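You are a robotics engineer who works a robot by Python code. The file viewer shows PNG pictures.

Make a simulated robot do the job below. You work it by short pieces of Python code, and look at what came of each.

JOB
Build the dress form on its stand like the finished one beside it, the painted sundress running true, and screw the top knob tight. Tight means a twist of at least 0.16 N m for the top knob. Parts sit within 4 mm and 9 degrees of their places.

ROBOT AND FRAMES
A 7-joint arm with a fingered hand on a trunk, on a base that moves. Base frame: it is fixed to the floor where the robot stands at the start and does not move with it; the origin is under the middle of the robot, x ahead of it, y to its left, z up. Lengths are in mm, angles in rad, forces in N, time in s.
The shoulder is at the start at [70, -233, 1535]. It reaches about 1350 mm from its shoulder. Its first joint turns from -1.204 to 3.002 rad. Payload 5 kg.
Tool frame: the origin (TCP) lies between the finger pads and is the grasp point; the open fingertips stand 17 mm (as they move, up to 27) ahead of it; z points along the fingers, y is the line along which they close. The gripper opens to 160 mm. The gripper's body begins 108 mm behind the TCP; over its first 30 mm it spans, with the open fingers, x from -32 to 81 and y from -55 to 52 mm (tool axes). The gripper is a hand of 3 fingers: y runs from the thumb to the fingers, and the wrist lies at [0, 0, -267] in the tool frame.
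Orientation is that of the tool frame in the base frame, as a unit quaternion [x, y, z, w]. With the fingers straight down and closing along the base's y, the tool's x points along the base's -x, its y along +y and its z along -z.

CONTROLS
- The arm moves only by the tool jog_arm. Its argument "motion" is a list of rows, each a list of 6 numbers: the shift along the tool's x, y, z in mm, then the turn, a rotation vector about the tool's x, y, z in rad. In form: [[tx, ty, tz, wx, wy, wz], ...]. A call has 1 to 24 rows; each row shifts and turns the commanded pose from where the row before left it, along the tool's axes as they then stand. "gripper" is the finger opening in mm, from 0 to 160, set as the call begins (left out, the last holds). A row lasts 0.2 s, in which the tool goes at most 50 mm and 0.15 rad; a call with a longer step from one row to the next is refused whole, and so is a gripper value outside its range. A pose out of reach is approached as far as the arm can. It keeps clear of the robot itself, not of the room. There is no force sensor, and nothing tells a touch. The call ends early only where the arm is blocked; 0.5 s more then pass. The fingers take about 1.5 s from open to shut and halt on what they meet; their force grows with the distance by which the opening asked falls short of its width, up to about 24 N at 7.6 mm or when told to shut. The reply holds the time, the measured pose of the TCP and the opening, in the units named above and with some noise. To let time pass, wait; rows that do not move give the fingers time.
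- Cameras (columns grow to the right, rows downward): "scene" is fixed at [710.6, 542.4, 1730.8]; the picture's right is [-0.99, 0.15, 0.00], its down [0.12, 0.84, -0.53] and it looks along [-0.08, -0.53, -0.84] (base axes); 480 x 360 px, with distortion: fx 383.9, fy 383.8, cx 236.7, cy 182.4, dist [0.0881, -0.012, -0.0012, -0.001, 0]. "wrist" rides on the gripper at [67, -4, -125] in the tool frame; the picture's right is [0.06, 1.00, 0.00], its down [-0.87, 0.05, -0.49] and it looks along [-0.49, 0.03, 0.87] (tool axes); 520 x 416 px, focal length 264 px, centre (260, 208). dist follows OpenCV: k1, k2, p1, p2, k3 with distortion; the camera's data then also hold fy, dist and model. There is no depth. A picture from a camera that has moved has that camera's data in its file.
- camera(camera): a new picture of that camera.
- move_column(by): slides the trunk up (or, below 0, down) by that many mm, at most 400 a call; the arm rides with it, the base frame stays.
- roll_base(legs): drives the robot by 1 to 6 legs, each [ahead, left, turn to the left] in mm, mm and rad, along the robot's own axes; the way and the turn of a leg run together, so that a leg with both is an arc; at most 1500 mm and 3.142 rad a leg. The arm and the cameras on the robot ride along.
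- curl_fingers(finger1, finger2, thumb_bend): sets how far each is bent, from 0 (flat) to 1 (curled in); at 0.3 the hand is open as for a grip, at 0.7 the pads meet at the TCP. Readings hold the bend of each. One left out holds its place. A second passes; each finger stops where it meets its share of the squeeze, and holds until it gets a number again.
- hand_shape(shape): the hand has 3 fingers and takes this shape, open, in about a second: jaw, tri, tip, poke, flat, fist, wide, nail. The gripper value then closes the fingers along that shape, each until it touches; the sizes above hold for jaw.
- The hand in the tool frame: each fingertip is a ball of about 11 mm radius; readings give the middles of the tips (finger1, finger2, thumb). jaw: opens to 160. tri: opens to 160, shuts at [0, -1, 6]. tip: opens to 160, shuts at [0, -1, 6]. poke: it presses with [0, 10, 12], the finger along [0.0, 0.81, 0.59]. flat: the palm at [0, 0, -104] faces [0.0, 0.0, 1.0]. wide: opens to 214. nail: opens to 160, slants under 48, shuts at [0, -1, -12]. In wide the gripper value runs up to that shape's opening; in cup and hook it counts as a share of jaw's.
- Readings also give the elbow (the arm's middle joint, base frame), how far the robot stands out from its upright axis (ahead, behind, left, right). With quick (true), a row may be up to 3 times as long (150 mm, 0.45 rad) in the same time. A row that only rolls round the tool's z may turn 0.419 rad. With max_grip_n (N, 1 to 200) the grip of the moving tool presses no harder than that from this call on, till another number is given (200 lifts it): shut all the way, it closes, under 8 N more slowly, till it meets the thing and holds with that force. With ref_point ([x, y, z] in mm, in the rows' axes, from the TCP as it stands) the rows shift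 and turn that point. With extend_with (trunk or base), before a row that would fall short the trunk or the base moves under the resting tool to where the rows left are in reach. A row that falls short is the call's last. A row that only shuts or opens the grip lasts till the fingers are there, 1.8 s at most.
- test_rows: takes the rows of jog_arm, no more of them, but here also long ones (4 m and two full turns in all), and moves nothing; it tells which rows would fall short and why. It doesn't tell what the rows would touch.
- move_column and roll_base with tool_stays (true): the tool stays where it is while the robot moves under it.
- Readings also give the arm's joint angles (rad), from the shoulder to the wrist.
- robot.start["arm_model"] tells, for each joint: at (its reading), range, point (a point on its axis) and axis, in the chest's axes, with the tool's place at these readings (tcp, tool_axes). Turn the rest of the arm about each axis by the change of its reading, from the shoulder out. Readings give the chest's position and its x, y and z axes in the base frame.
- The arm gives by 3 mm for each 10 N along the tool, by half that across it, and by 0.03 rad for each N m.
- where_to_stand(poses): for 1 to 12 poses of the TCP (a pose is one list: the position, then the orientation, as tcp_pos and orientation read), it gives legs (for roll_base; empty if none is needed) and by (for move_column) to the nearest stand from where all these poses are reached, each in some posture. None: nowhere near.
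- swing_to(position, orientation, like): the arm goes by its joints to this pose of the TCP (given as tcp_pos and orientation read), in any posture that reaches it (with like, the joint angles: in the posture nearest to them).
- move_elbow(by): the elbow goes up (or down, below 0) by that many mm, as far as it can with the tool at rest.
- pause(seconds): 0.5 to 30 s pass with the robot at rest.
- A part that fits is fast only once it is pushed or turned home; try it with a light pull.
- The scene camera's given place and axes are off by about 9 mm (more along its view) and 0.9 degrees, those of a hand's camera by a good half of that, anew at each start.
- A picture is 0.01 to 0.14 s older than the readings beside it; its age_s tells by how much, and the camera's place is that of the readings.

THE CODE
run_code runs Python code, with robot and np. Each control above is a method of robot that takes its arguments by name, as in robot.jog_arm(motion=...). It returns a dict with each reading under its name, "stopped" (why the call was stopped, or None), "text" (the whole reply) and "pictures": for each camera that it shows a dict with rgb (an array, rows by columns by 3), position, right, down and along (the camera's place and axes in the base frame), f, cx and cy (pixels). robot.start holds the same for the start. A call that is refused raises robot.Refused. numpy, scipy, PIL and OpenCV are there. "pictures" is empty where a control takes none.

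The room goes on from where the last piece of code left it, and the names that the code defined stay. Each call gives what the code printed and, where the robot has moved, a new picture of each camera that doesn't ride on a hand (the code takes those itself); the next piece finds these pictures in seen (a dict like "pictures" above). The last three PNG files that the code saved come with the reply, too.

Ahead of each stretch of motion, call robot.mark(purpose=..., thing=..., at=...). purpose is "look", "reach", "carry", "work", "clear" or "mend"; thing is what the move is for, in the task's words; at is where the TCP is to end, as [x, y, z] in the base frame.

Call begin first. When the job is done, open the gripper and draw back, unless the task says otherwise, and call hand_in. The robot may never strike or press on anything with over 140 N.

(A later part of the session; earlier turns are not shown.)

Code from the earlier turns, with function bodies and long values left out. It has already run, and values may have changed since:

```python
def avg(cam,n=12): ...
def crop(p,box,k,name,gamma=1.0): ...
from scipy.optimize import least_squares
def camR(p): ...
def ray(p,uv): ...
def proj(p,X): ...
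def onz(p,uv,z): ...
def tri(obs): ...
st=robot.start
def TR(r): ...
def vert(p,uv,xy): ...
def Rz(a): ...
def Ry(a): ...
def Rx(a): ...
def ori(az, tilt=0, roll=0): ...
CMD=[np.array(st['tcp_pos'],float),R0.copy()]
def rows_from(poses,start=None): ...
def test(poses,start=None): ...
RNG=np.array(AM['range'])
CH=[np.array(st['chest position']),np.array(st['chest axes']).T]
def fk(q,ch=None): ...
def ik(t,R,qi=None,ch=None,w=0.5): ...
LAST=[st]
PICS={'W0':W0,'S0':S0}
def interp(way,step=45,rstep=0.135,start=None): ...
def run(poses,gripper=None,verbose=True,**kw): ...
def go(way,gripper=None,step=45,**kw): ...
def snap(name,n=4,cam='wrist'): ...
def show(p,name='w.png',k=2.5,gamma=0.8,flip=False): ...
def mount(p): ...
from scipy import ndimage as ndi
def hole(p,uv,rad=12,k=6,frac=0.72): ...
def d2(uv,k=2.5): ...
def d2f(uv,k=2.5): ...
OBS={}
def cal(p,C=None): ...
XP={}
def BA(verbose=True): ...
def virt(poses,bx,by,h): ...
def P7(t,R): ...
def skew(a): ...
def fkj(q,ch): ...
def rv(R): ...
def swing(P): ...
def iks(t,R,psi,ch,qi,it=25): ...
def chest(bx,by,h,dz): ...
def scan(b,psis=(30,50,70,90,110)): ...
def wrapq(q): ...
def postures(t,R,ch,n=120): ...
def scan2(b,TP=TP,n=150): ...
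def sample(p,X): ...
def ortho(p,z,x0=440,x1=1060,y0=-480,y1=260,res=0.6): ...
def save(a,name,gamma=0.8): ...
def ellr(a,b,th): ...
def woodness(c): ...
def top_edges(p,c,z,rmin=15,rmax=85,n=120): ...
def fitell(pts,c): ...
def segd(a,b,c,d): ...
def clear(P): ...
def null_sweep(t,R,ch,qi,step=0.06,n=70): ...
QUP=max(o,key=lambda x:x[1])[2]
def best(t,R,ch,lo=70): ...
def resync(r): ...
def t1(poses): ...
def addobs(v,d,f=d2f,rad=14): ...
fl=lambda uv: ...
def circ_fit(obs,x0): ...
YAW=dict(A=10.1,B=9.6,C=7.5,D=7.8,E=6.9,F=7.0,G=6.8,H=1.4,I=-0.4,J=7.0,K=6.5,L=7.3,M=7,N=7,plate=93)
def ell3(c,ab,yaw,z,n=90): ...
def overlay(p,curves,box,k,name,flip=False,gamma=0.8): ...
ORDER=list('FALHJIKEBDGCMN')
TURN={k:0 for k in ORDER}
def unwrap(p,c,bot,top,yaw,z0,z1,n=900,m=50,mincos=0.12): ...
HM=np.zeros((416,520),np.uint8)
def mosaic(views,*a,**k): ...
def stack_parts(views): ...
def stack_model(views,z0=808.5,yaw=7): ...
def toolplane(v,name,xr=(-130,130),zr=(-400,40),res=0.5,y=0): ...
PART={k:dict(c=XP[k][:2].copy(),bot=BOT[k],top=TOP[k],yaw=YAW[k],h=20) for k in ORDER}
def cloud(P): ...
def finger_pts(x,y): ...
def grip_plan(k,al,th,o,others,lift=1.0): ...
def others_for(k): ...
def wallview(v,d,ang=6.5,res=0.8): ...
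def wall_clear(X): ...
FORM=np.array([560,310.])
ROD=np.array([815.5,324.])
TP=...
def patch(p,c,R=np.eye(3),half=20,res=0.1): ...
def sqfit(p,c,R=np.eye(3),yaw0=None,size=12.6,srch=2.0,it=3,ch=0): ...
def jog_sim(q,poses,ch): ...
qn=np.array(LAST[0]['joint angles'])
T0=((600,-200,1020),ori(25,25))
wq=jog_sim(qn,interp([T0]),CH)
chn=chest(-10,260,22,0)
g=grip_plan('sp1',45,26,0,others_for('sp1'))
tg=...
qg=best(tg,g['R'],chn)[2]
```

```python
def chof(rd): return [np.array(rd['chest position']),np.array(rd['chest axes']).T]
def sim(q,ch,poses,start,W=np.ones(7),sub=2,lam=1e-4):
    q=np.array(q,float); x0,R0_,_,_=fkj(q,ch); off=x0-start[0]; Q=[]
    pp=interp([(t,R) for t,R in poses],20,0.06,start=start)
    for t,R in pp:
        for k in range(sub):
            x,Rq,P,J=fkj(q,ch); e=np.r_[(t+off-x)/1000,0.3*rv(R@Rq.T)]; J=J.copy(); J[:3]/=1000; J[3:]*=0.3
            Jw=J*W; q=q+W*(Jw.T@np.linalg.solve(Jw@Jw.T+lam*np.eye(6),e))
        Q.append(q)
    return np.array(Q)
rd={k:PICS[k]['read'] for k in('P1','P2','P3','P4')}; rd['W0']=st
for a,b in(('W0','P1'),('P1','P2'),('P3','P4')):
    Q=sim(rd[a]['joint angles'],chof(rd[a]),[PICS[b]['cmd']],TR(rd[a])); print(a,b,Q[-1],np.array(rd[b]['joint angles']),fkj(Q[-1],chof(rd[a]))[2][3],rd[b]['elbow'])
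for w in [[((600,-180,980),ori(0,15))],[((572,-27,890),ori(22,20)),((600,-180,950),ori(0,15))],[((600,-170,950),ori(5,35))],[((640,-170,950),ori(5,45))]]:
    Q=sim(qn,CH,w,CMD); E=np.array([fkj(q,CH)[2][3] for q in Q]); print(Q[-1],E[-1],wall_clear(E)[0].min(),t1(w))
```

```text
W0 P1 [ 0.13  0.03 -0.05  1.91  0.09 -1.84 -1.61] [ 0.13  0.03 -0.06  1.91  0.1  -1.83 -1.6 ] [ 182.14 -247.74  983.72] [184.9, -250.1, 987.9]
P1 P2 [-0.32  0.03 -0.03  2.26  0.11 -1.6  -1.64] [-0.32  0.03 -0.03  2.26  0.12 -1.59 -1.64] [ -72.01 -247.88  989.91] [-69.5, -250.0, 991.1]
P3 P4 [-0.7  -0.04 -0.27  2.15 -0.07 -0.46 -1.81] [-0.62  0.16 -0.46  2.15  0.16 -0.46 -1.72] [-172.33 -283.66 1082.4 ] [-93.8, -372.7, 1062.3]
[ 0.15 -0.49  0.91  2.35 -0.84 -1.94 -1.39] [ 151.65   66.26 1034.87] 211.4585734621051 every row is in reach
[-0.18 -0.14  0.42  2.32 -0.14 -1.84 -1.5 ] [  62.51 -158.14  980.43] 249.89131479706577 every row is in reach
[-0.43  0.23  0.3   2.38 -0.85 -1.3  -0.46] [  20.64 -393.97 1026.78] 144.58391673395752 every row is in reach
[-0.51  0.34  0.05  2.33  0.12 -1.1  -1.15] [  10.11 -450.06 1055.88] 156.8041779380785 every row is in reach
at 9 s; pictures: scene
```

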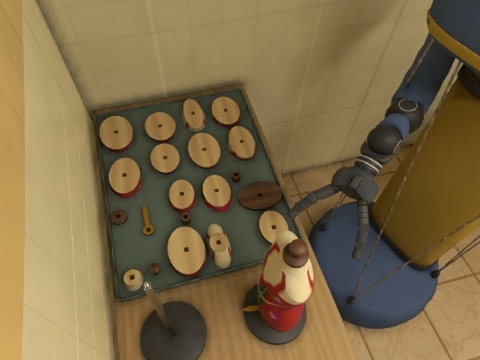

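```python
def sim2(q,ch,poses,off=np.zeros(3),lam=1e-4):
    q=np.array(q,float); Q=[];E=[]
    for t,R in poses:
        for k in range(4):
            x,Rq,P,J=fkj(q,ch); e=np.r_[(t+off-x)/1000,0.3*rv(R@Rq.T)]; J=J.copy(); J[:3]/=1000; J[3:]*=0.3
            W=np.ones(7)
            for _ in range(3):
                Jw=J*W; dq=W*(Jw.T@np.linalg.solve(Jw@Jw.T+lam*np.eye(6),e))
                bad=((q+dq<RNG[:,0])|(q+dq>RNG[:,1]))&(W>0)
                if not bad.any(): break
                W[bad]=0
            q=np.clip(q+dq,RNG[:,0],RNG[:,1])
        x,Rq,P,J=fkj(q,ch); Q.append(q); E.append([np.linalg.norm(t+off-x)+300*np.linalg.norm(rv(R@Rq.T)),*clear(P),swing(P)])
    return np.array(Q),np.array(E)
def lin(a,b,step=40,rstep=7):
    # a,b = (xyz,az,tilt); azimuth is interpolated as given
    n=max(1,int(np.ceil(max(np.linalg.norm(np.subtract(b[0],a[0]))/step,np.hypot(b[1]-a[1],b[2]-a[2])/rstep))))
    return [(np.array(a[0])+(np.subtract(b[0],a[0]))*i/n,ori(a[1]+(b[1]-a[1])*i/n,a[2]+(b[2]-a[2])*i/n)) for i in range(1,n+1)]
JOB=[('sp1',45,57,26,765),('ptr',95,187,0,1020),('sp2',85,85,26,800),('plate',7,97,10,815),('F',-72,108,20,825),('A',-72,108,20,845),('L',-40,140,20,865),('H',-80,100,20,885),('J',108,108,20,905),('I',104,104,20,925),('K',-72,108,20,945),('E',108,108,20,965),('B',97,97,15,985),('D',-83,-83,0,1015),('G',-83,-83,0,1025),('C',-83,-83,0,1045),('M',97,97,0,1065),('N',7,7,10,1085),('cap',7,7,10,1100),('knob',7,7,0,1125)]
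def jobsim(q,ch,job=JOB,verbose=True):
    cur=None
    for k,a0,a1,th,zp in job:
        c=PART[k]['c']; W=[((*c,870),a0,th),((*c,740),a0,th),((*c,870),a0,th),((800,150,1160),a1,th),((*ROD,1150),a1,th),((*ROD,zp),a1,th),((ROD[0],ROD[1]-130,max(zp+60,900) if th>15 else 1170),a1,th)]
        if cur: W=[cur]+W
        ps=sum([lin(a,b) for a,b in zip(W[:-1],W[1:])],[]); cur=W[-1]
        Q,E=sim2(q,ch,ps); q=Q[-1]; m=np.minimum(Q-RNG[:,0],RNG[:,1]-Q).min(0)
        print('%5s err %5.1f'%(k,E[:,0].max()),'clear',E[:,1:4].min(0).round(),'swing %d..%d'%(E[:,4].min(),E[:,4].max()),'marg',m,'q7 %.1f..%.1f'%(Q[:,6].min(),Q[:,6].max()))
for b in [(0,300,22,0),(0,300,22,-150)]:
    chn=chest(*b); tg=np.r_[PART['sp1']['c'],870]
    q,ok,P=iks(tg,ori(45,26),150,chn,np.array([1.2,1.3,-2.0,2.0,-0.2,0.1,-0.2]),60); print(b,q,ok,swing(P),P[3])
    jobsim(q,chn)
```

```text
(0, 300, 22, 0) [-0.46  1.72 -0.74  2.04  0.08 -0.19 -0.28] True 150.03235538315312 [ 409.58 -390.59 1578.21]
  sp1 err 384.1 clear [ 76. 168. 150.] swing 123..165 marg [0.04 0.01 1.86 0.36 0.87 1.73 2.49] q7 -0.5..0.5
  ptr err 227.2 clear [ 89. 219. 151.] swing 123..164 marg [0.   0.   1.9  0.55 0.58 1.69 1.12] q7 -1.9..0.2
  sp2 err 244.4 clear [ 98. 191. 149.] swing -170..176 marg [0.   0.04 2.02 0.52 0.6  1.66 1.2 ] q7 -1.8..0.1
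plate err 198.6 clear [ 78. 128. -22.] swing 91..160 marg [0.05 0.15 1.   0.28 0.   1.29 2.28] q7 -0.7..0.6
    F err   0.0 clear [ 72. 158.  23.] swing 96..135 marg [1.49 1.   0.75 0.41 0.06 1.39 1.  ] q7 -1.0..2.0
    A err   0.0 clear [ 50. 162.  23.] swing 91..126 marg [1.64 1.1  0.97 0.63 0.07 1.63 1.58] q7 -1.1..1.4
    L err   0.0 clear [27. 59. 27.] swing 93..115 marg [1.31 1.13 0.71 0.5  0.03 1.16 1.14] q7 -1.5..1.9
    H err   0.0 clear [ 40. 166.  34.] swing 95..119 marg [1.56 1.18 0.74 0.61 0.16 1.5  1.1 ] q7 -1.4..1.9
    J err   0.0 clear [ 72. 184.  44.] swing 94..132 marg [1.58 1.1  0.83 0.64 0.11 1.79 1.7 ] q7 -1.3..-0.7
    I err   0.0 clear [ 78. 187.  57.] swing 93..126 marg [1.6  1.2  0.93 0.67 0.12 1.75 1.7 ] q7 -1.3..-0.6
    K err  20.8 clear [72. 24. 72.] swing 102..127 marg [1.21 1.17 0.42 0.18 0.01 1.09 0.02] q7 -0.9..3.0
    E err   0.0 clear [ 72. 212.  87.] swing 107..146 marg [1.2  1.2  0.41 0.67 0.29 1.4  1.53] q7 -1.5..-0.6
    B err   0.0 clear [ 34. 208. 100.] swing 106..154 marg [1.18 1.12 0.36 0.62 0.27 1.33 1.58] q7 -1.4..-0.4
    D err   0.0 clear [ 57. 215. 124.] swing 106..157 marg [1.17 0.78 0.03 0.44 0.07 1.74 0.18] q7 -0.5..2.8
    G err   0.0 clear [ 60. 220. 134.] swing 110..151 marg [1.15 0.83 0.09 0.45 0.09 1.76 0.18] q7 1.9..2.8
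    C err   0.0 clear [ 76. 232. 154.] swing 111..155 marg [1.11 0.97 0.15 0.59 0.11 1.8  0.17] q7 1.7..2.8
    M err   0.0 clear [ 89. 100. 174.] swing 113..138 marg [0.92 1.08 0.16 0.53 0.13 1.75 0.43] q7 -0.5..2.6
    N err   0.0 clear [ 60. 198. 101.] swing 111..130 marg [0.98 1.15 0.31 0.48 0.2  1.82 1.65] q7 -0.3..1.4
  cap err   0.0 clear [ 46. 233. 209.] swing 111..137 marg [1.07 1.18 0.37 0.48 0.2  1.85 1.65] q7 0.6..1.4
 knob err   0.0 clear [ 73. 193. 105.] swing 113..132 marg [1.07 1.15 0.39 0.57 0.15 1.88 1.73] q7 0.9..1.3
(0, 300, 22, -150) [-0.01  1.97 -1.08  2.23  0.   -0.13 -0.18] True 150.20321615093954 [ 370.49 -375.12 1574.64]
  sp1 err 103.3 clear [80. 93. 53.] swing 126..150 marg [0.02 0.12 1.49 0.23 0.87 1.79 2.43] q7 -0.3..0.6
  ptr err  84.0 clear [ 77. 203. 129.] swing 134..170 marg [0.01 0.   1.91 0.53 0.41 1.49 1.07] q7 -1.9..0.2
  sp2 err  77.5 clear [ 98. 130.  52.] swing 118..170 marg [0.   0.   2.03 0.49 0.41 1.47 1.16] q7 -1.8..0.2
plate err  68.6 clear [ 89. 130.   9.] swing 142..164 marg [0.01 0.   2.09 0.07 0.8  1.41 2.06] q7 -0.3..0.9
    F err  70.8 clear [ 72. 154.  40.] swing 128..159 marg [0.05 0.   2.15 0.27 0.37 1.3  0.74] q7 -0.5..2.3
    A err 185.8 clear [ 37. 161.  33.] swing -176..178 marg [0.01 0.   1.96 0.56 0.63 1.3  0.53] q7 -0.5..2.5
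    L err 100.6 clear [27. 68. 45.] swing 142..162 marg [0.02 0.   2.1  0.33 0.59 1.11 0.71] q7 -1.0..2.3
    H err 101.0 clear [ 40. 166.  34.] swing 131..171 marg [0.   0.   2.08 0.49 0.48 1.35 0.48] q7 -1.0..2.5
    J err   0.0 clear [ 72. 184.  44.] swing 146..159 marg [0.07 0.   2.17 0.48 1.12 1.31 2.07] q7 -0.9..-0.3
    I err  41.7 clear [ 78. 187.  57.] swing 132..157 marg [0.05 0.11 2.07 0.58 0.76 1.39 2.05] q7 -1.0..-0.3
    K err 135.0 clear [72. 57. 72.] swing 129..165 marg [0.01 0.   2.21 0.   0.47 1.3  0.11] q7 -0.5..2.9
    E err  44.5 clear [ 72. 212.  87.] swing 144..162 marg [0.03 0.01 2.24 0.59 1.03 1.29 1.96] q7 -1.0..-0.3
    B err  48.4 clear [ 26. 208. 100.] swing 141..163 marg [0.03 0.01 2.18 0.55 0.89 1.26 1.94] q7 -1.1..-0.1
    D err   0.0 clear [ 79. 215. 124.] swing 116..152 marg [0.12 0.01 1.41 0.34 0.19 1.48 0.04] q7 -0.2..3.0
    G err   0.0 clear [ 76. 220. 134.] swing 104..143 marg [0.13 0.02 1.42 0.33 0.   1.55 0.04] q7 2.0..3.0
    C err   0.1 clear [ 76. 232. 154.] swing 108..140 marg [0.11 0.06 1.72 0.53 0.04 1.58 0.07] q7 1.8..2.9
    M err  48.3 clear [ 89. 103. 174.] swing 128..161 marg [0.01 0.   1.9  0.36 0.3  1.49 0.37] q7 -0.4..2.6
    N err 122.3 clear [ 60. 204. 106.] swing 132..155 marg [0.02 0.   1.93 0.43 0.44 1.57 1.52] q7 -0.2..1.5
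  cap err 102.1 clear [ 46. 233. 209.] swing 134..163 marg [0.   0.   1.95 0.42 0.51 1.71 1.52] q7 0.9..1.5
 knob err  97.1 clear [ 73. 193. 105.] swing 132..158 marg [0.   0.02 1.87 0.51 0.38 1.5  1.63] q7 1.2..1.4
at 9 s; pictures: none, as the robot has not moved
```

```python
chn=chest(0,300,22,0); tg=np.r_[PART['sp1']['c'],870]
for psi in (110,120,130):
    q,ok,P=iks(tg,ori(45,26),psi,chn,np.array([1.7,1.2,-2.0,2.0,-0.6,0.1,-0.2]),60); print(q,ok,swing(P),P[3],clear(P))
for b,psi in [((0,300,22,0),120),((-20,300,35,0),120),((-30,320,30,0),120)]:
    chn=chest(*b)
    q,ok,P=iks(tg,ori(45,26),psi,chn,np.array([1.7,1.2,-2.0,2.0,-0.6,0.1,-0.2]),60); print(b,q,ok,swing(P),P[3])
    jobsim(q,chn)
```

```text
[ 2.07  2.01 -2.71  2.02 -0.6  -0.25 -0.56] True 109.97391797537088 [ 176.79 -436.92 1398.92] (np.float64(73.0787225377949), np.float64(374.1987614083831), np.float64(530.0652942033172))
[ 1.9   1.88 -2.68  2.03 -0.43 -0.23 -0.49] True 119.99570913871383 [ 228.15 -443.29 1454.16] (np.float64(60.05582732786252), np.float64(374.1337903427107), np.float64(529.9976448622264))
[ 1.6   1.76 -2.53  2.03 -0.26 -0.21 -0.42] True 129.83118394883934 [ 284.46 -437.78 1502.97] (np.float64(58.17162460373231), np.float64(374.1462554638315), np.float64(530.0091679169786))
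(0, 300, 22, 0) [ 1.9   1.88 -2.68  2.03 -0.43 -0.23 -0.49] True 119.99570913871383 [ 228.15 -443.29 1454.16]
  sp1 err   0.0 clear [60. 74. 49.] swing 104..155 marg [1.18 0.84 0.   0.36 0.52 1.71 2.6 ] q7 -0.4..0.3
  ptr err   0.0 clear [ 77. 203. 129.] swing 120..141 marg [0.85 1.04 0.17 0.59 0.34 1.79 1.  ] q7 -2.0..-0.2
  sp2 err   0.0 clear [ 98. 131.  49.] swing 107..139 marg [0.9  1.21 0.2  0.57 0.35 1.75 1.13] q7 -1.9..-0.2
plate err   0.0 clear [ 89. 132. -22.] swing 109..145 marg [1.12 1.07 0.2  0.28 0.23 1.37 2.32] q7 -0.6..0.7
    F err   0.0 clear [ 72. 161.  23.] swing 107..145 marg [1.14 1.   0.29 0.41 0.26 1.4  0.96] q7 -0.9..2.0
    A err   0.0 clear [ 50. 165.  23.] swing 104..141 marg [1.31 1.1  0.51 0.66 0.23 1.7  1.44] q7 -0.9..1.6
    L err   0.0 clear [27. 59. 27.] swing 102..114 marg [1.39 1.13 0.71 0.49 0.   1.28 1.08] q7 -1.5..1.9
    H err   0.0 clear [ 40. 166.  34.] swing 92..116 marg [1.63 1.18 0.84 0.61 0.12 1.48 1.12] q7 -1.4..1.9
    J err   0.0 clear [ 72. 184.  44.] swing 91..130 marg [1.64 1.1  0.94 0.64 0.07 1.81 1.68] q7 -1.3..-0.7
    I err   0.0 clear [ 78. 187.  57.] swing 90..124 marg [1.66 1.2  1.04 0.68 0.08 1.77 1.67] q7 -1.3..-0.6
    K err  20.8 clear [72. 24. 72.] swing 99..127 marg [1.22 1.17 0.43 0.18 0.01 1.08 0.02] q7 -0.9..3.0
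    E err   0.0 clear [ 72. 212.  87.] swing 106..146 marg [1.21 1.2  0.42 0.67 0.29 1.4  1.53] q7 -1.5..-0.6
    B err   0.0 clear [ 34. 208. 100.] swing 106..154 marg [1.18 1.12 0.37 0.62 0.27 1.33 1.57] q7 -1.4..-0.4
    D err   0.0 clear [ 57. 215. 124.] swing 106..157 marg [1.15 0.78 0.   0.44 0.08 1.74 0.18] q7 -0.5..2.8
    G err   0.0 clear [ 60. 220. 134.] swing 111..152 marg [1.13 0.83 0.06 0.45 0.1  1.75 0.17] q7 1.9..2.8
    C err   0.0 clear [ 76. 232. 154.] swing 112..156 marg [1.09 0.97 0.12 0.59 0.12 1.8  0.16] q7 1.7..2.8
    M err   0.0 clear [ 89. 100. 174.] swing 114..139 marg [0.89 1.07 0.12 0.53 0.15 1.76 0.42] q7 -0.5..2.6
    N err   0.0 clear [ 60. 198. 101.] swing 112..131 marg [0.95 1.15 0.27 0.48 0.22 1.83 1.64] q7 -0.3..1.4
  cap err   0.0 clear [ 46. 233. 209.] swing 113..138 marg [1.04 1.17 0.33 0.48 0.22 1.86 1.64] q7 0.7..1.4
 knob err   0.0 clear [ 73. 193. 105.] swing 115..133 marg [1.04 1.14 0.36 0.56 0.17 1.87 1.72] q7 0.9..1.3
(-20, 300, 35, 0) [ 1.74  2.18 -2.49  2.01 -0.46 -0.17 -0.56] True 120.05917975561619 [ 203.28 -408.45 1455.13]
  sp1 err 130.4 clear [95. 74. 49.] swing 98..129 marg [1.09 0.36 0.07 0.36 0.41 1.72 2.41] q7 -0.6..0.3
  ptr err   0.0 clear [ 77. 203. 129.] swing 109..146 marg [0.85 1.17 0.2  0.56 0.07 1.89 0.91] q7 -2.1..-0.2
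  sp2 err   0.0 clear [ 98. 131.  49.] swing 99..152 marg [0.89 0.87 0.01 0.54 0.13 1.74 1.05] q7 -2.0..-0.3
plate err   0.0 clear [ 89. 132. -22.] swing 101..160 marg [1.29 0.78 0.02 0.27 0.09 1.4  2.36] q7 -0.6..0.6
    F err   0.0 clear [ 72. 161.  23.] swing 101..156 marg [1.31 0.69 0.12 0.4  0.12 1.41 0.92] q7 -1.0..2.1
    A err   0.0 clear [ 50. 165.  23.] swing 97..153 marg [1.6  0.82 0.69 0.64 0.17 1.75 1.31] q7 -1.0..1.7
    L err   0.0 clear [27. 59. 27.] swing 100..126 marg [1.07 0.96 0.43 0.45 0.06 1.29 1.1 ] q7 -1.5..1.9
    H err   0.0 clear [ 40. 166.  34.] swing 101..145 marg [1.35 0.88 0.45 0.57 0.22 1.6  0.94] q7 -1.4..2.1
    J err   0.0 clear [ 72. 184.  44.] swing 100..150 marg [1.46 0.86 0.38 0.61 0.18 1.75 1.77] q7 -1.2..-0.7
    I err   0.0 clear [ 78. 187.  57.] swing 99..145 marg [1.54 0.94 0.6  0.62 0.2  1.63 1.82] q7 -1.2..-0.6
    K err  17.0 clear [72. 24. 72.] swing 96..126 marg [1.65 0.86 0.77 0.14 0.   1.1  0.03] q7 -0.9..3.0
    E err   0.0 clear [ 72. 212.  87.] swing 95..151 marg [1.7  0.92 0.8  0.64 0.14 1.36 1.54] q7 -1.5..-0.7
    B err   0.0 clear [ 34. 208. 100.] swing 93..161 marg [1.72 0.85 0.77 0.59 0.06 1.26 1.66] q7 -1.3..-0.5
    D err   0.0 clear [ 89. 215. 124.] swing 98..172 marg [1.05 0.64 0.09 0.42 0.01 1.82 0.18] q7 -0.5..2.8
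    G err   0.0 clear [ 89. 220. 134.] swing 89..128 marg [0.64 0.1  0.   0.44 0.01 1.42 0.13] q7 1.4..2.9
    C err   0.0 clear [ 76. 232. 154.] swing 86..127 marg [0.4  0.32 0.   0.55 0.   1.56 0.13] q7 1.1..2.9
    M err   0.0 clear [ 89. 100. 174.] swing 111..147 marg [0.76 1.19 0.   0.49 0.11 1.74 0.43] q7 -0.5..2.6
    N err   0.0 clear [ 60. 199. 101.] swing 106..140 marg [0.82 1.13 0.18 0.44 0.11 1.81 1.65] q7 -0.4..1.4
  cap err   0.0 clear [ 46. 233. 209.] swing 106..149 marg [0.85 1.11 0.13 0.44 0.11 1.82 1.65] q7 0.7..1.4
 knob err   0.0 clear [ 73. 193. 105.] swing 109..142 marg [0.83 1.21 0.19 0.51 0.08 1.88 1.72] q7 1.0..1.3
(-30, 320, 30, 0) [ 1.78  2.06 -2.52  1.97 -0.46 -0.15 -0.54] True 120.00456886530078 [ 201.57 -403.12 1456.82]
  sp1 err   0.0 clear [105.  74.  49.] swing 101..162 marg [1.44 0.72 0.02 0.4  0.45 1.72 2.61] q7 -0.4..0.2
  ptr err   0.0 clear [ 77. 203. 129.] swing 105..135 marg [1.18 1.23 0.57 0.63 0.01 1.92 0.86] q7 -2.1..-0.3
  sp2 err   0.0 clear [ 98. 131.  49.] swing 101..140 marg [1.2  1.   0.48 0.6  0.03 1.71 0.98] q7 -2.0..-0.3
plate err   0.0 clear [ 89. 129. -22.] swing 98..149 marg [1.46 0.88 0.41 0.31 0.04 1.44 2.31] q7 -0.7..0.6
    F err   0.0 clear [ 72. 158.  23.] swing 97..147 marg [1.48 0.82 0.53 0.45 0.08 1.46 1.03] q7 -1.0..2.0
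    A err   0.0 clear [ 50. 161.  23.] swing 92..142 marg [1.72 0.93 0.97 0.5  0.07 1.75 1.56] q7 -1.1..1.4
    L err   0.0 clear [27. 59. 27.] swing 96..120 marg [1.25 1.07 0.64 0.51 0.02 1.23 1.2 ] q7 -1.6..1.8
    H err   0.0 clear [ 40. 166.  34.] swing 98..133 marg [1.54 0.99 0.66 0.63 0.19 1.6  1.09] q7 -1.5..1.9
    J err   0.0 clear [ 72. 184.  44.] swing 96..142 marg [1.59 0.96 0.69 0.67 0.13 1.75 1.74] q7 -1.3..-0.8
    I err   0.0 clear [ 78. 187.  57.] swing 94..136 marg [1.64 1.04 0.86 0.7  0.14 1.64 1.75] q7 -1.3..-0.7
    K err   0.0 clear [72. 24. 72.] swing 97..127 marg [1.55 0.96 0.72 0.18 0.01 1.11 0.05] q7 -1.0..3.0
    E err   0.0 clear [ 72. 212.  87.] swing 97..147 marg [1.58 1.03 0.79 0.71 0.13 1.35 1.44] q7 -1.6..-0.8
    B err   0.0 clear [ 34. 208. 100.] swing 95..157 marg [1.59 0.96 0.77 0.65 0.08 1.23 1.5 ] q7 -1.5..-0.5
    D err   0.0 clear [ 89. 215. 124.] swing 98..165 marg [1.17 0.72 0.17 0.48 0.01 1.81 0.24] q7 -0.6..2.8
    G err   0.0 clear [ 89. 220. 134.] swing 105..157 marg [1.16 0.67 0.07 0.49 0.02 1.79 0.24] q7 1.9..2.8
    C err   0.0 clear [ 76. 232. 154.] swing 106..166 marg [1.14 0.82 0.01 0.62 0.03 1.69 0.23] q7 1.7..2.8
    M err   0.0 clear [ 89. 100. 174.] swing 108..138 marg [1.01 1.26 0.25 0.55 0.05 1.75 0.51] q7 -0.6..2.5
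    N err   0.0 clear [ 60. 194. 101.] swing 105..131 marg [1.05 1.22 0.46 0.5  0.1  1.8  1.72] q7 -0.4..1.3
  cap err   0.0 clear [ 46. 233. 209.] swing 105..140 marg [1.12 1.2  0.42 0.5  0.1  1.83 1.72] q7 0.6..1.3
 knob err   0.0 clear [ 73. 190. 105.] swing 107..133 marg [1.11 1.29 0.45 0.58 0.04 1.88 1.8 ] q7 0.8..1.2
at 9 s; pictures: none, as the robot has not moved
```

```python
w=[((555,-15,930),ori(22,26)),((620,-190,990),ori(0,18))]
Q=sim(qn,CH,w,CMD); E=np.array([fkj(q,CH)[2][3] for q in Q]); print(Q[-1],E[-1],wall_clear(E)[0].min(),t1(w))
robot.mark(purpose='reach',thing='spacer',at=[620,110,990])
r=go(w)
p=snap('P5'); show(p,flip=True)
h=r['robot x, y, heading']; d=Rz(-np.degrees(h[2]))@np.array([0-h[0],300-h[1],0]); print(d)
r=robot.roll_base(legs=[[float(d[0]),float(d[1]),0.0]]); resync(r); print(r['text'])
p=snap('P6'); show(p,'a.png',flip=True); snap('S6',6,'scene');
```

```text
[-0.23  0.19  0.15  2.36  0.42 -1.88 -1.65] [ 110.6  -326.46  990.98] 250.3929645173872 every row is in reach
t 12.3 tcp [ 619.8 -188.6  990.3] err [-0.2  1.4  0.3] rot [ 0.17 -0.19 -0.32] w 160.0 q [-0.232, 0.218, 0.126, 2.365, 0.454, -1.88, -1.635] elbow [114.6, -341.7, 992.1] None
[114.26 277.18   0.  ]
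t 14.5 tcp [621.1 110.9 990. ] base [-0.7, 295.9, 0.384] q [-0.234, 0.213, 0.133, 2.365, 0.457, -1.878, -1.646] elbow [118.9, -39.3, 991.8] None
time_s: 14.5
tcp_pos: [621.1, 110.9, 990.0]
orientation: [0.002, 0.987, 0.003, 0.158]
width: 160.0
shape: jaw
bend: [0.3, 0.3, 0.3]
fingertips: [[14.4, 90.3, 6.4], [-15.0, 89.6, 6.1], [0.3, -92.3, 5.0]]
joint angles: [-0.234, 0.213, 0.133, 2.365, 0.457, -1.878, -1.646]
elbow: [118.9, -39.3, 991.8]
trunk travel left (down, up): [-926.0, 14.0]
robot x, y, heading: [-0.7, 295.9, 0.384]
stands out: [568.0, 280.0, 280.0, 515.0]
chest position: [5.0, 295.6, 1534.4]
chest axes: [[0.9257, 0.3783, -0.0006], [-0.3783, 0.9257, 0.0045], [0.0023, -0.0039, 1.0]]
at 14 s; pictures: scene, w.png, a.png
```

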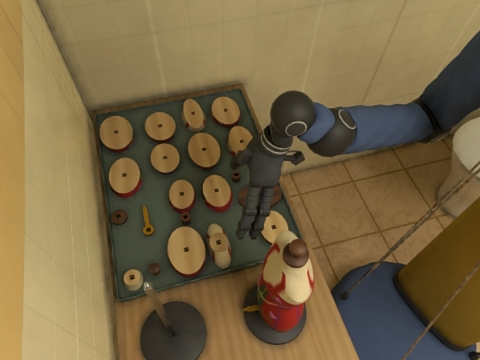

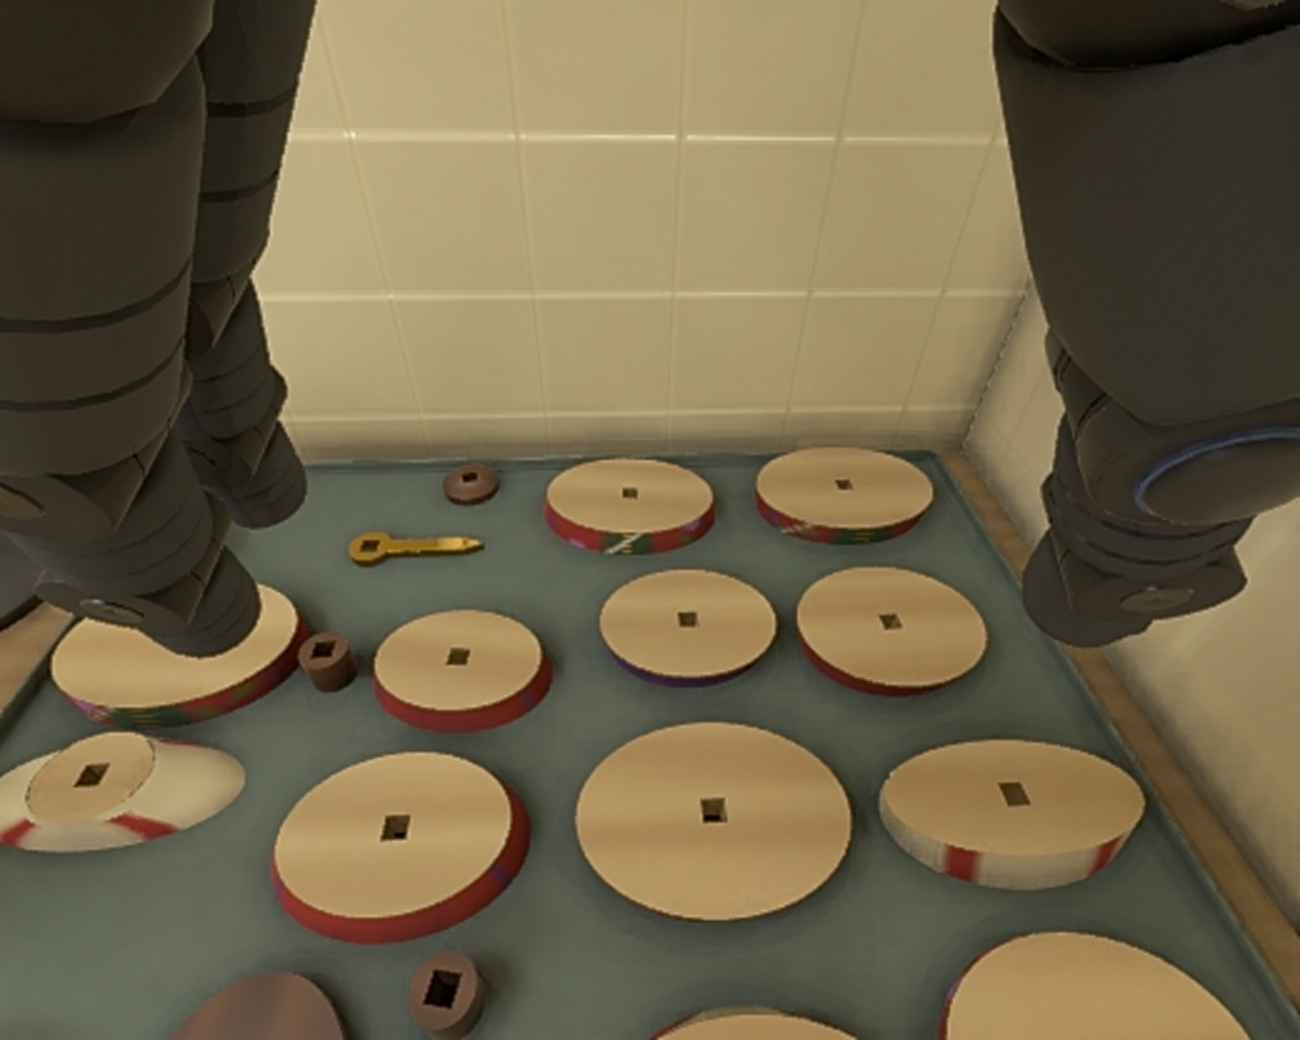

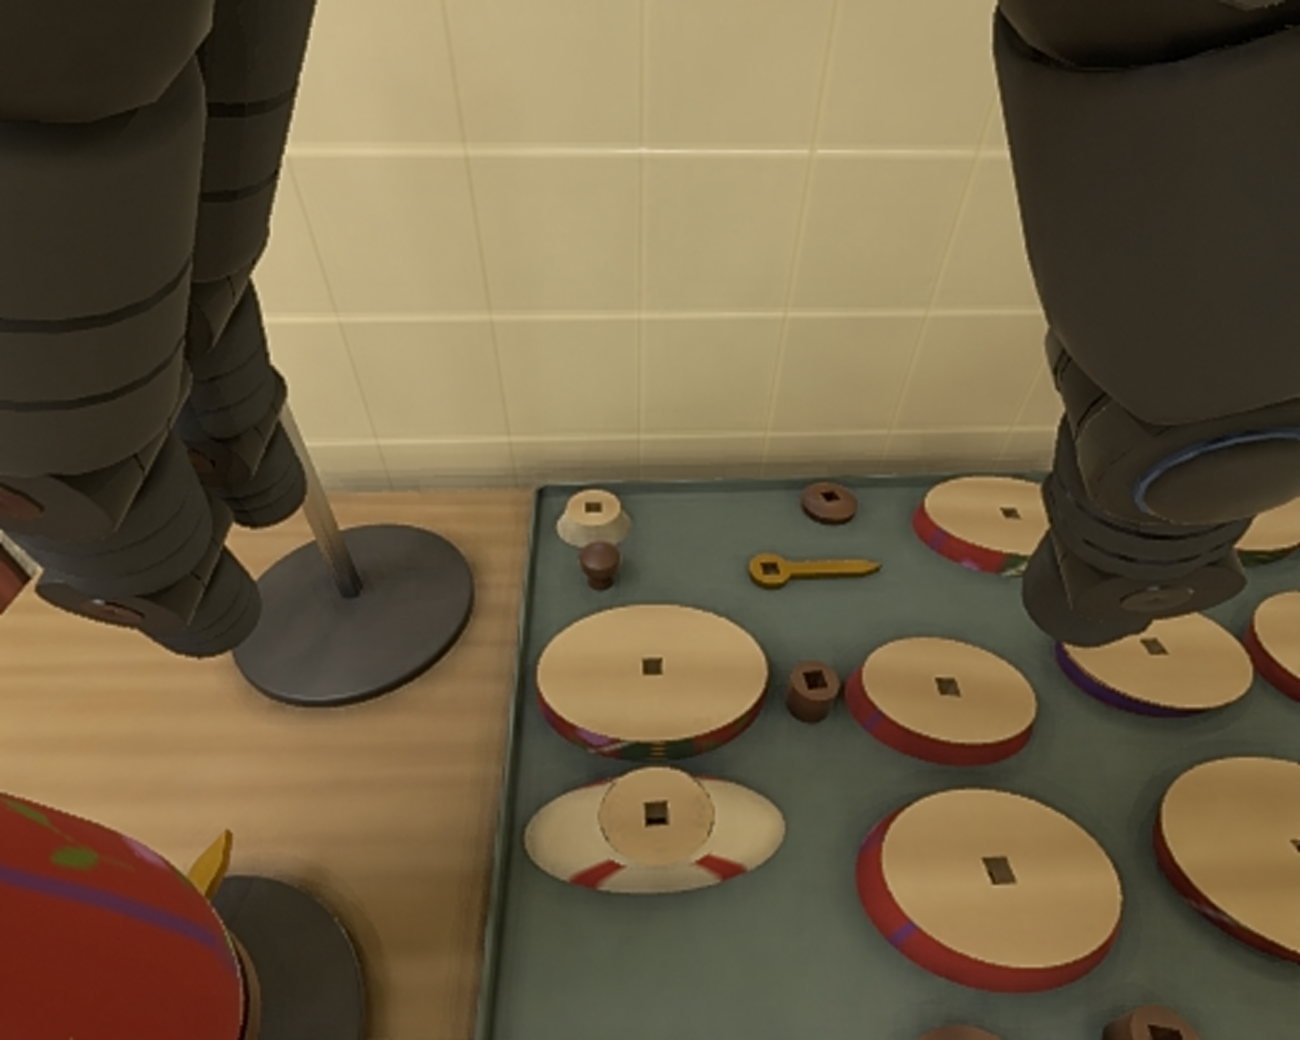

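```python
ZT={k:744.1 for k in ORDER}
def autoobs(v,keys,verbose=True):
    p=cal(v)
    for k in keys:
        uv=proj(p,XP[k])[0]
        if not(8<uv[0]<p['rgb'].shape[1]-8 and 8<uv[1]<p['rgb'].shape[0]-8): continue
        if 'dist' not in p and HM[max(0,int(uv[1])-6):int(uv[1])+6,max(0,int(uv[0])-6):int(uv[0])+6].any(): continue
        y0={'sp1':-4.6,'sp2':9,'cap':21,'ptr':7,'plate':7}.get(k,YAW.get(k,7))
        if k=='N': y0=None
        c,y,sz,e=sqfit(p,XP[k],yaw0=y0,size=12.4,srch=3)
        ok=e<0.5 and 11.3<sz<13.3
        if verbose: print(v,k,(c-XP[k])[:2],'yaw %.1f size %.2f e %.2f'%(y,sz,e),'' if ok else 'BAD')
        if ok: OBS[(v,k)]=proj(p,c)[0]
        else: OBS.pop((v,k),None)
HK=ORDER+['sp1','sp2','plate','ptr','cap']
for v in('P5','P6'): autoobs(v,HK)
for v in('W0','P1','P2','P3'): autoobs(v,[k for k in HK if (v,k) in OBS],False)
OBS[('P6','rodbase')]=d2f((349,589))
s=BA()
```

```text
P5 F [-0.69  0.55] yaw 8.2 size 12.38 e 0.25 
P5 A [-2.37  1.07] yaw 7.8 size 12.64 e 0.32 
P5 H [-0.44  0.63] yaw 4.3 size 12.21 e 0.11 
P5 J [-0.86  0.27] yaw 5.6 size 12.36 e 0.14 
P5 I [-0.87  0.44] yaw 0.6 size 12.49 e 0.36 
P5 E [-1.84  0.55] yaw 5.6 size 12.31 e 0.46 
P5 B [-1.92  0.82] yaw 10.6 size 12.07 e 0.28 
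P5 C [-0.94  1.12] yaw 6.6 size 12.42 e 0.18 
P5 M [-1.08 -0.25] yaw 9.0 size 12.19 e 0.20 
P5 sp1 [-0.95  0.41] yaw -4.9 size 12.35 e 0.13 
P5 sp2 [-1.14  0.  ] yaw 8.9 size 11.76 e 0.27 
P5 ptr [-1.55  0.3 ] yaw 5.4 size 13.01 e 0.29 
P5 cap [-1.59 -0.17] yaw 18.1 size 12.25 e 0.52 BAD
P6 L [ 1.64 -1.13] yaw 4.7 size 12.42 e 0.21 
P6 H [ 2.37 -2.25] yaw -1.1 size 12.35 e 0.38 
P6 J [ 0.67 -1.53] yaw 7.1 size 12.44 e 0.16 
P6 I [ 1.68 -1.55] yaw 1.4 size 12.53 e 0.31 
P6 E [ 0.94 -2.26] yaw 8.1 size 12.51 e 0.30 
P6 M [ 1.3 -1.3] yaw 6.3 size 11.85 e 0.13 
P6 N [ 1.36 -1.84] yaw 7.3 size 12.60 e 0.39 
P6 sp2 [ 1.3  -1.64] yaw 15.1 size 12.17 e 0.27 
P6 ptr [ 1.24 -1.83] yaw 6.2 size 12.54 e 0.27 
P6 cap [ 1.6 -2.1] yaw 20.7 size 11.54 e 0.47 
A [ 957.51 -335.08  743.75] [1.77 1.69 1.77]
B [ 814.3  -343.04  743.47] [1.35 1.53 1.48]
C [ 700.   -384.92  743.12] [1.32 1.54 1.58]
D [ 587.05 -383.59  743.3 ] [1.51 1.66 1.97]
E [ 805.9  -208.47  743.5 ] [1.32 1.49 1.44]
F [ 679.95 -223.75  743.42] [1.22 1.42 1.51]
G [ 553.89 -239.23  743.34] [1.31 1.41 1.81]
H [ 931.47 -159.75  744.07] [1.42 1.57 1.49]
I [765.17 -66.33 743.75] [1.27 1.46 1.47]
J [660.15 -63.03 743.52] [1.18 1.41 1.49]
K [514.21  82.65 743.24] [1.15 1.46 1.74]
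L [766.34 113.16 743.98] [1.32 1.46 1.56]
M [676.18 106.04 743.62] [1.21 1.41 1.53]
N [911.64 168.11 743.99] [1.57 1.6  1.6 ]
cap [950.08 -23.01 735.96] [1.45 1.59 1.48]
plate [530.8  -34.46 733.03] [1.12 1.37 1.59]
ptr [867.79  31.77 731.84] [1.41 1.56 1.49]
rodbase [816.34 324.48 740.46] [1.53 1.63 1.6 ]
rodsh [ 813.81  323.16 1099.99] [1.97 1.91 2.19]
sp1 [ 593.7  -107.75  749.3 ] [1.17 1.37 1.53]
sp2 [759.93  15.28 749.75] [1.27 1.47 1.49]
{'w': array([ 0.61,  2.89,  5.29, -6.45,  0.07, -6.33]), 's': array([ 2.25,  0.85, -3.27,  6.89, 18.59,  1.26])} [1.41 1.81 0.97 1.94 1.53 1.34 3.9  3.01 2.45 2.29 3.18 1.87] rms 0.48409320325974814
{'P1': array([-0.52, -0.27,  0.24,  0.43, -1.43,  0.71]), 'P2': array([ 0.19,  0.02, -0.16, -0.12,  0.64, -0.13]), 'P3': array([ 0.14, -0.16,  0.2 ,  0.51,  0.52, -0.65]), 'P4': array([-0.31,  0.32, -0.16, -1.07, -0.83, -0.51]), 'P5': array([-0.22,  0.46,  0.  , -1.  , -0.99,  0.14]), 'P6': array([ 0.46, -0.39,  0.08,  0.91,  1.39,  0.13]), 'W0': array([ 0.24,  0.07, -0.16,  0.1 ,  0.59,  0.18])}
at 14 s; pictures: none, as the robot has not moved
```

```python
qn=np.array(LAST[0]['joint angles'])
def hand_pts(x,R,w=160):
    h=w/2+22
    return np.array([[0,h,10],[25,h,10],[-25,h,10],[0,-h,10],[30,60,-100],[-30,60,-100],[0,-60,-100],[85,0,-140],[-50,0,-140],[0,0,-200]])@R.T+x
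def model_clear(X):
    d=(X[:,:2]-FORM)@Rz(7.5)[:2,:2]; r=np.hypot(*d.T); a=np.where(X[:,2]<1075,ellr(53,74,np.arctan2(d[:,1],d[:,0])),25)
    return np.hypot(np.maximum(r-a,0),np.maximum(X[:,2]-1145,0)).min()
for k,az,up in(('sp2',85,900),('sp1',45,900)):
    tg=np.r_[PART[k]['c'],up]
    for psi in(120,135):
        qg,ok,P=iks(tg,ori(az,26),psi,CH,np.array([1.7,1.2,-2.0,2.0,-0.6,0.1,-0.2]),60); print(k,psi,qg,ok)
        for s_ in np.linspace(0,1,9):
            x,R,P,J=fkj(qn*(1-s_)+qg*s_,CH); print('   ',x.round(),R[:,2],'model %.0f'%model_clear(hand_pts(x,R)),'elbow',P[3].round(),np.round(clear(P)))
```

```text
sp2 120 [ 1.2   1.39 -1.84  1.73 -0.64  0.17 -0.79] True
    [617. 112. 993.] [ 0.32  0.01 -0.95] model 30 elbow [114. -40. 993.] [397. 150. 319.]
    [ 742.  219. 1055.] [ 0.6   0.04 -0.8 ] model 70 elbow [ 233.  -67. 1006.] [336.  88. 248.]
    [ 812.  337. 1113.] [ 0.78  0.18 -0.6 ] model 87 elbow [ 340.  -96. 1046.] [303.  55. 214.]
    [ 835.  433. 1134.] [ 0.8   0.38 -0.45] model 127 elbow [ 429. -129. 1107.] [281.  39. 188.]
    [ 834.  478. 1106.] [ 0.71  0.56 -0.43] model 127 elbow [ 493. -166. 1183.] [257.  36. 148.]
    [ 830.  450. 1042.] [ 0.56  0.64 -0.53] model 133 elbow [ 530. -209. 1267.] [228.  52. 102.]
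    [828. 346. 971.] [ 0.4   0.61 -0.69] model 114 elbow [ 538. -255. 1349.] [199. 105. 112.]
    [811. 189. 921.] [ 0.22  0.51 -0.83] model 120 elbow [ 517. -304. 1422.] [160. 205. 216.]
    [760.  16. 900.] [ 0.04  0.44 -0.9 ] model 206 elbow [ 470. -352. 1476.] [119. 331. 365.]
sp2 135 [ 1.84  1.26 -2.69  1.75 -0.35  0.23 -0.65] True
    [617. 112. 993.] [ 0.32  0.01 -0.95] model 30 elbow [114. -40. 993.] [397. 150. 319.]
    [ 745.  292. 1083.] [ 0.63  0.13 -0.77] model 44 elbow [ 267.  -40. 1004.] [334.  73. 249.]
    [ 785.  461. 1164.] [ 0.78  0.34 -0.53] model 87 elbow [ 402.  -47. 1056.] [318.  45. 251.]
    [ 771.  580. 1187.] [ 0.74  0.57 -0.37] model 157 elbow [ 510.  -64. 1138.] [315.  36. 235.]
    [ 753.  616. 1139.] [ 0.6   0.72 -0.36] model 168 elbow [ 583.  -94. 1238.] [295.  33. 200.]
    [ 766.  555. 1053.] [ 0.45  0.74 -0.5 ] model 126 elbow [ 619. -138. 1343.] [252.  27. 129.]
    [797. 407. 973.] [ 0.32  0.66 -0.68] model 96 elbow [ 616. -192. 1439.] [205.  76.  86.]
    [806. 209. 924.] [ 0.2   0.52 -0.83] model 109 elbow [ 582. -253. 1512.] [183. 194. 199.]
    [760.  16. 900.] [ 0.04  0.44 -0.9 ] model 206 elbow [ 524. -312. 1552.] [151. 331. 365.]
sp1 120 [ 1.75  1.88 -2.51  2.07 -0.46 -0.22 -0.45] True
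    [617. 112. 993.] [ 0.32  0.01 -0.95] model 30 elbow [114. -40. 993.] [397. 150. 319.]
    [ 742.  247. 1099.] [ 0.63  0.06 -0.77] model 59 elbow [ 277.  -80. 1020.] [341. 105. 269.]
    [ 792.  360. 1180.] [ 0.81  0.2  -0.56] model 80 elbow [ 411. -125. 1094.] [327.  98. 269.]
    [ 806.  415. 1199.] [ 0.83  0.35 -0.43] model 110 elbow [ 501. -179. 1201.] [287.  99. 254.]
    [ 821.  386. 1166.] [ 0.79  0.42 -0.44] model 127 elbow [ 536. -240. 1319.] [221.  85. 219.]
    [ 835.  272. 1109.] [ 0.74  0.39 -0.55] model 137 elbow [ 513. -308. 1424.] [157. 124. 221.]
    [ 817.  107. 1050.] [ 0.65  0.3  -0.7 ] model 175 elbow [ 442. -372. 1495.] [103. 223. 304.]
    [735. -43. 982.] [ 0.51  0.23 -0.83] model 227 elbow [ 338. -423. 1514.] [ 66. 317. 426.]
    [ 594. -108.  900.] [ 0.31  0.31 -0.9 ] model 255 elbow [ 224. -447. 1476.] [ 57. 380. 532.]
sp1 135 [ 1.    1.73 -1.97  2.08 -0.2  -0.19 -0.35] True
    [617. 112. 993.] [ 0.32  0.01 -0.95] model 30 elbow [114. -40. 993.] [397. 150. 319.]
    [ 719.  205. 1059.] [ 0.58  0.02 -0.81] model 61 elbow [ 229.  -92. 1015.] [355. 104. 269.]
    [ 771.  294. 1109.] [ 0.76  0.13 -0.64] model 63 elbow [ 330. -144. 1065.] [341.  77. 250.]
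    [ 784.  355. 1119.] [ 0.81  0.28 -0.52] model 66 elbow [ 408. -196. 1138.] [281.  53. 234.]
    [ 779.  363. 1088.] [ 0.77  0.4  -0.5 ] model 62 elbow [ 457. -249. 1227.] [222.  26. 215.]
    [ 767.  307. 1031.] [ 0.69  0.46 -0.57] model 42 elbow [ 472. -302. 1323.] [168.  53. 217.]
    [744. 191. 972.] [ 0.58  0.43 -0.69] model 66 elbow [ 451. -353. 1416.] [121. 132. 275.]
    [692.  39. 927.] [ 0.46  0.36 -0.81] model 129 elbow [ 395. -397. 1495.] [ 84. 250. 389.]
    [ 594. -108.  900.] [ 0.31  0.31 -0.9 ] model 255 elbow [ 310. -432. 1552.] [ 61. 380. 532.]
at 14 s; pictures: none, as the robot has not moved
```

```python
for t,az,th in [((745,0,860),0,32),((745,0,860),20,35),((720,-20,880),10,40)]:
    w=[(t,ori(az,th))]; Q=sim(qn,CH,w,CMD); print(t,az,th,Q[-1],t1(w))
    o=sorted(null_sweep(t,ori(az,th),CH,Q[-1],0.25,14),key=lambda x:x[0])
    for x in o:
        if x[0]>-5: print('   ',round(x[0]),x[2],round(x[1],2),np.round(clear(x[3])),x[3][3].round())
```

```text
(745, 0, 860) 0 32 [ 0.23 -0.4   0.99  2.01  0.31 -1.34 -2.58] would fall short: row 1 (row 1: the arm would meet the robot's body; short by 73.0 mm and 0.087 rad; another p
(745, 0, 860) 20 35 [ 0.53 -0.41  1.34  1.97  0.5  -1.53 -3.39] would fall short: row 1 (row 1: the arm would meet the robot's body; short by 91.0 mm and 0.192 rad; another p
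(720, -20, 880) 10 40 [ 0.81 -0.44  1.72  2.06  0.42 -1.46 -3.54] would fall short: row 1 (row 1: the arm would meet the robot's body; short by 97.0 mm and 0.209 rad; another p
at 14 s; pictures: scene
```

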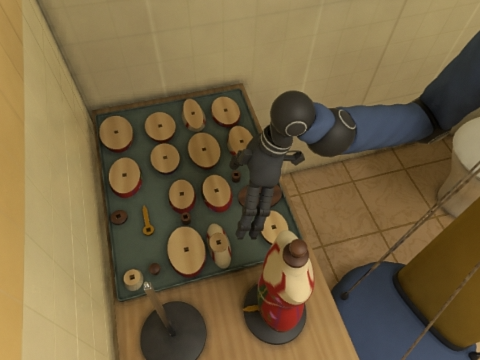

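```python
for t,az,th in [((760,0,860),-20,38),((760,10,850),-25,45),((760,10,850),-15,50)]:
    w=[(t,ori(az,th))]; Q=sim(qn,CH,w,CMD); print(t,az,th,Q[-1],t1(w))
    o=sorted(null_sweep(t,ori(az,th),CH,Q[-1],0.3,14),key=lambda x:x[0])
    for x in o:
        if x[0]>-5: print('   ',round(x[0]),x[2],round(x[1],2),np.round(clear(x[3])),x[3][3].round())
```

```text
(760, 0, 860) -20 38 [-0.2   0.06  0.3   1.99  0.5  -1.19 -1.6 ] every row is in reach
    10 [-0.19  0.06  0.3   1.98  0.48 -1.18 -1.6 ] 0.46 [331. 122. 272.] [103.  40. 978.]
    10 [-0.19  0.06  0.3   1.98  0.48 -1.18 -1.6 ] 0.46 [331. 122. 272.] [103.  40. 978.]
(760, 10, 850) -25 45 [-0.27  0.46 -0.14  1.95  0.81 -1.13 -1.21] every row is in reach
    39 [-0.26  0.46 -0.13  1.94  0.78 -1.13 -1.2 ] 0.57 [344.  87. 258.] [ 155. -152. 1035.]
    39 [-0.26  0.46 -0.13  1.94  0.78 -1.13 -1.2 ] 0.57 [344.  87. 258.] [ 155. -152. 1035.]
(760, 10, 850) -15 50 [-0.21 -0.16  0.48  1.98  0.22 -0.84 -1.67] every row is in reach
    -3 [-0.2  -0.15  0.48  1.97  0.21 -0.84 -1.67] 0.25 [373. 109. 295.] [ 52. 142. 982.]
    -3 [-0.2  -0.15  0.48  1.97  0.21 -0.84 -1.67] 0.25 [373. 109. 295.] [ 52. 142. 982.]
at 14 s; pictures: scene
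```

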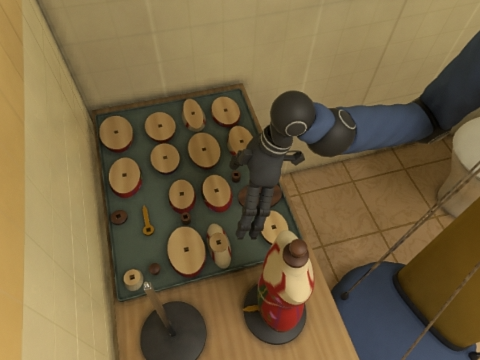

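```python
for t,az,th in [((760,0,860),-20,38),((760,10,850),-25,45),((750,10,850),-30,35)]:
    w=[(t,ori(az,th))]; Q=sim(qn,CH,w,CMD); print(t,az,th,Q[-1])
    o=sorted(null_sweep(t,ori(az,th),CH,Q[-1],0.08,60),key=lambda x:x[0])
    for x in o[::5]:
        if x[0]>-5: print('   ',round(x[0]),x[2],round(x[1],2),np.round(clear(x[3])),x[3][3].round())
```

```text
(760, 0, 860) -20 38 [-0.2   0.06  0.3   1.99  0.5  -1.19 -1.6 ]
    -2 [-0.12 -0.08  0.42  1.98  0.54 -1.14 -1.84] 0.32 [332. 111. 272.] [111. 126. 974.]
    10 [-0.19  0.06  0.3   1.98  0.48 -1.18 -1.6 ] 0.46 [331. 122. 272.] [103.  40. 978.]
    23 [-0.26  0.23  0.19  1.98  0.37 -1.21 -1.28] 0.53 [332. 126. 272.] [109. -56. 998.]
    35 [-0.3   0.39  0.11  1.99  0.22 -1.23 -0.96] 0.53 [332. 126. 272.] [ 127. -136. 1028.]
    46 [-0.32  0.54  0.04  1.99  0.05 -1.24 -0.64] 0.53 [308. 126. 272.] [ 155. -202. 1065.]
    56 [-0.32  0.69 -0.04  1.99 -0.12 -1.24 -0.32] 0.53 [249. 126. 272.] [ 193. -257. 1108.]
    67 [-0.28  0.83 -0.14  1.98 -0.29 -1.23 -0.  ] 0.53 [200. 126. 273.] [ 241. -300. 1158.]
    78 [-0.2   0.98 -0.3   1.98 -0.41 -1.2   0.3 ] 0.53 [164. 127. 273.] [ 298. -330. 1213.]
    89 [-0.05  1.11 -0.53  1.98 -0.49 -1.17  0.54] 0.53 [143. 127. 273.] [ 355. -343. 1267.]
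    98 [ 0.15  1.2  -0.8   1.98 -0.53 -1.15  0.72] 0.54 [137. 126. 273.] [ 401. -343. 1311.]
    104 [ 0.39  1.24 -1.09  1.98 -0.55 -1.12  0.85] 0.54 [138. 126. 272.] [ 437. -337. 1344.]
    110 [ 0.64  1.26 -1.39  1.98 -0.56 -1.11  0.95] 0.54 [143. 126. 272.] [ 467. -328. 1373.]
    116 [ 0.89  1.26 -1.68  1.98 -0.56 -1.09  1.05] 0.54 [152. 126. 272.] [ 496. -315. 1399.]
(760, 10, 850) -25 45 [-0.27  0.46 -0.14  1.95  0.81 -1.13 -1.21]
    9 [-0.2   0.05  0.2   1.94  0.7  -0.99 -1.65] 0.45 [344.  87. 258.] [ 93.  48. 978.]
    26 [-0.25  0.28  0.01  1.94  0.77 -1.06 -1.41] 0.57 [344.  87. 258.] [ 119.  -70. 1002.]
    39 [-0.26  0.46 -0.13  1.94  0.78 -1.13 -1.2 ] 0.57 [344.  87. 258.] [ 155. -152. 1035.]
    54 [-0.25  0.66 -0.3   1.94  0.75 -1.2  -0.92] 0.57 [274.  88. 258.] [ 209. -230. 1089.]
    67 [-0.2   0.83 -0.46  1.95  0.64 -1.25 -0.61] 0.56 [217.  88. 258.] [ 263. -281. 1143.]
    77 [-0.13  0.96 -0.59  1.96  0.47 -1.29 -0.31] 0.56 [182.  88. 258.] [ 309. -310. 1192.]
    85 [-0.03  1.05 -0.73  1.96  0.28 -1.31 -0.02] 0.55 [162.  88. 258.] [ 348. -324. 1233.]
    92 [ 0.1   1.12 -0.87  1.96  0.08 -1.31  0.26] 0.55 [153.  88. 258.] [ 384. -329. 1268.]
    98 [ 0.26  1.17 -1.05  1.96 -0.11 -1.31  0.51] 0.55 [151.  88. 258.] [ 418. -327. 1298.]
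    103 [ 0.45  1.19 -1.25  1.96 -0.28 -1.31  0.74] 0.55 [154.  88. 258.] [ 450. -319. 1323.]
    109 [ 0.66  1.2  -1.48  1.96 -0.42 -1.29  0.95] 0.56 [163.  88. 258.] [ 482. -306. 1347.]
    115 [ 0.88  1.18 -1.72  1.95 -0.54 -1.28  1.15] 0.56 [176.  88. 258.] [ 515. -288. 1371.]
    122 [ 1.09  1.14 -1.97  1.95 -0.64 -1.25  1.35] 0.57 [197.  88. 258.] [ 550. -263. 1397.]
    130 [ 1.28  1.06 -2.23  1.94 -0.73 -1.21  1.56] 0.34 [228.  88. 258.] [ 590. -226. 1427.]
(750, 10, 850) -30 35 [-0.23  0.48 -0.1   1.96  0.67 -1.37 -1.06]
    6 [-0.1   0.06  0.19  1.93  1.04 -1.19 -1.92] 0.42 [316.  93. 241.] [147.  66. 974.]
    21 [-0.16  0.25  0.03  1.93  1.   -1.28 -1.63] 0.47 [316.  99. 241.] [157. -39. 991.]
    32 [-0.2   0.39 -0.06  1.94  0.84 -1.34 -1.31] 0.57 [316.  99. 241.] [ 169. -113. 1017.]
    38 [-0.23  0.47 -0.09  1.95  0.66 -1.37 -1.06] 0.56 [316.  99. 241.] [ 176. -152. 1036.]
    44 [-0.25  0.54 -0.09  1.96  0.41 -1.38 -0.76] 0.55 [316.  99. 241.] [ 183. -187. 1057.]
    48 [-0.26  0.6  -0.08  1.97  0.14 -1.39 -0.47] 0.54 [293.  99. 241.] [ 193. -213. 1074.]
    52 [-0.25  0.65 -0.08  1.97 -0.13 -1.39 -0.19] 0.54 [272.  99. 241.] [ 208. -232. 1090.]
    56 [-0.23  0.7  -0.09  1.96 -0.4  -1.38  0.11] 0.55 [253.  99. 241.] [ 230. -249. 1107.]
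    62 [-0.19  0.77 -0.13  1.95 -0.65 -1.37  0.4 ] 0.56 [233.  99. 241.] [ 261. -265. 1128.]
    69 [-0.11  0.86 -0.23  1.94 -0.86 -1.33  0.7 ] 0.57 [211.  99. 241.] [ 303. -282. 1158.]
    79 [ 0.01  0.97 -0.42  1.93 -1.   -1.28  0.98] 0.47 [188.  99. 242.] [ 356. -298. 1203.]
    89 [ 0.18  1.07 -0.68  1.93 -1.04 -1.22  1.18] 0.43 [174. 100. 242.] [ 408. -305. 1252.]
    98 [ 0.4   1.13 -0.98  1.93 -1.04 -1.17  1.32] 0.43 [170.  99. 242.] [ 452. -303. 1296.]
    106 [ 0.63  1.16 -1.28  1.93 -1.02 -1.12  1.43] 0.45 [173.  99. 241.] [ 488. -295. 1334.]
    113 [ 0.87  1.16 -1.58  1.93 -0.99 -1.08  1.53] 0.48 [183.  99. 241.] [ 521. -281. 1368.]
at 14 s; pictures: none, as the robot has not moved
```

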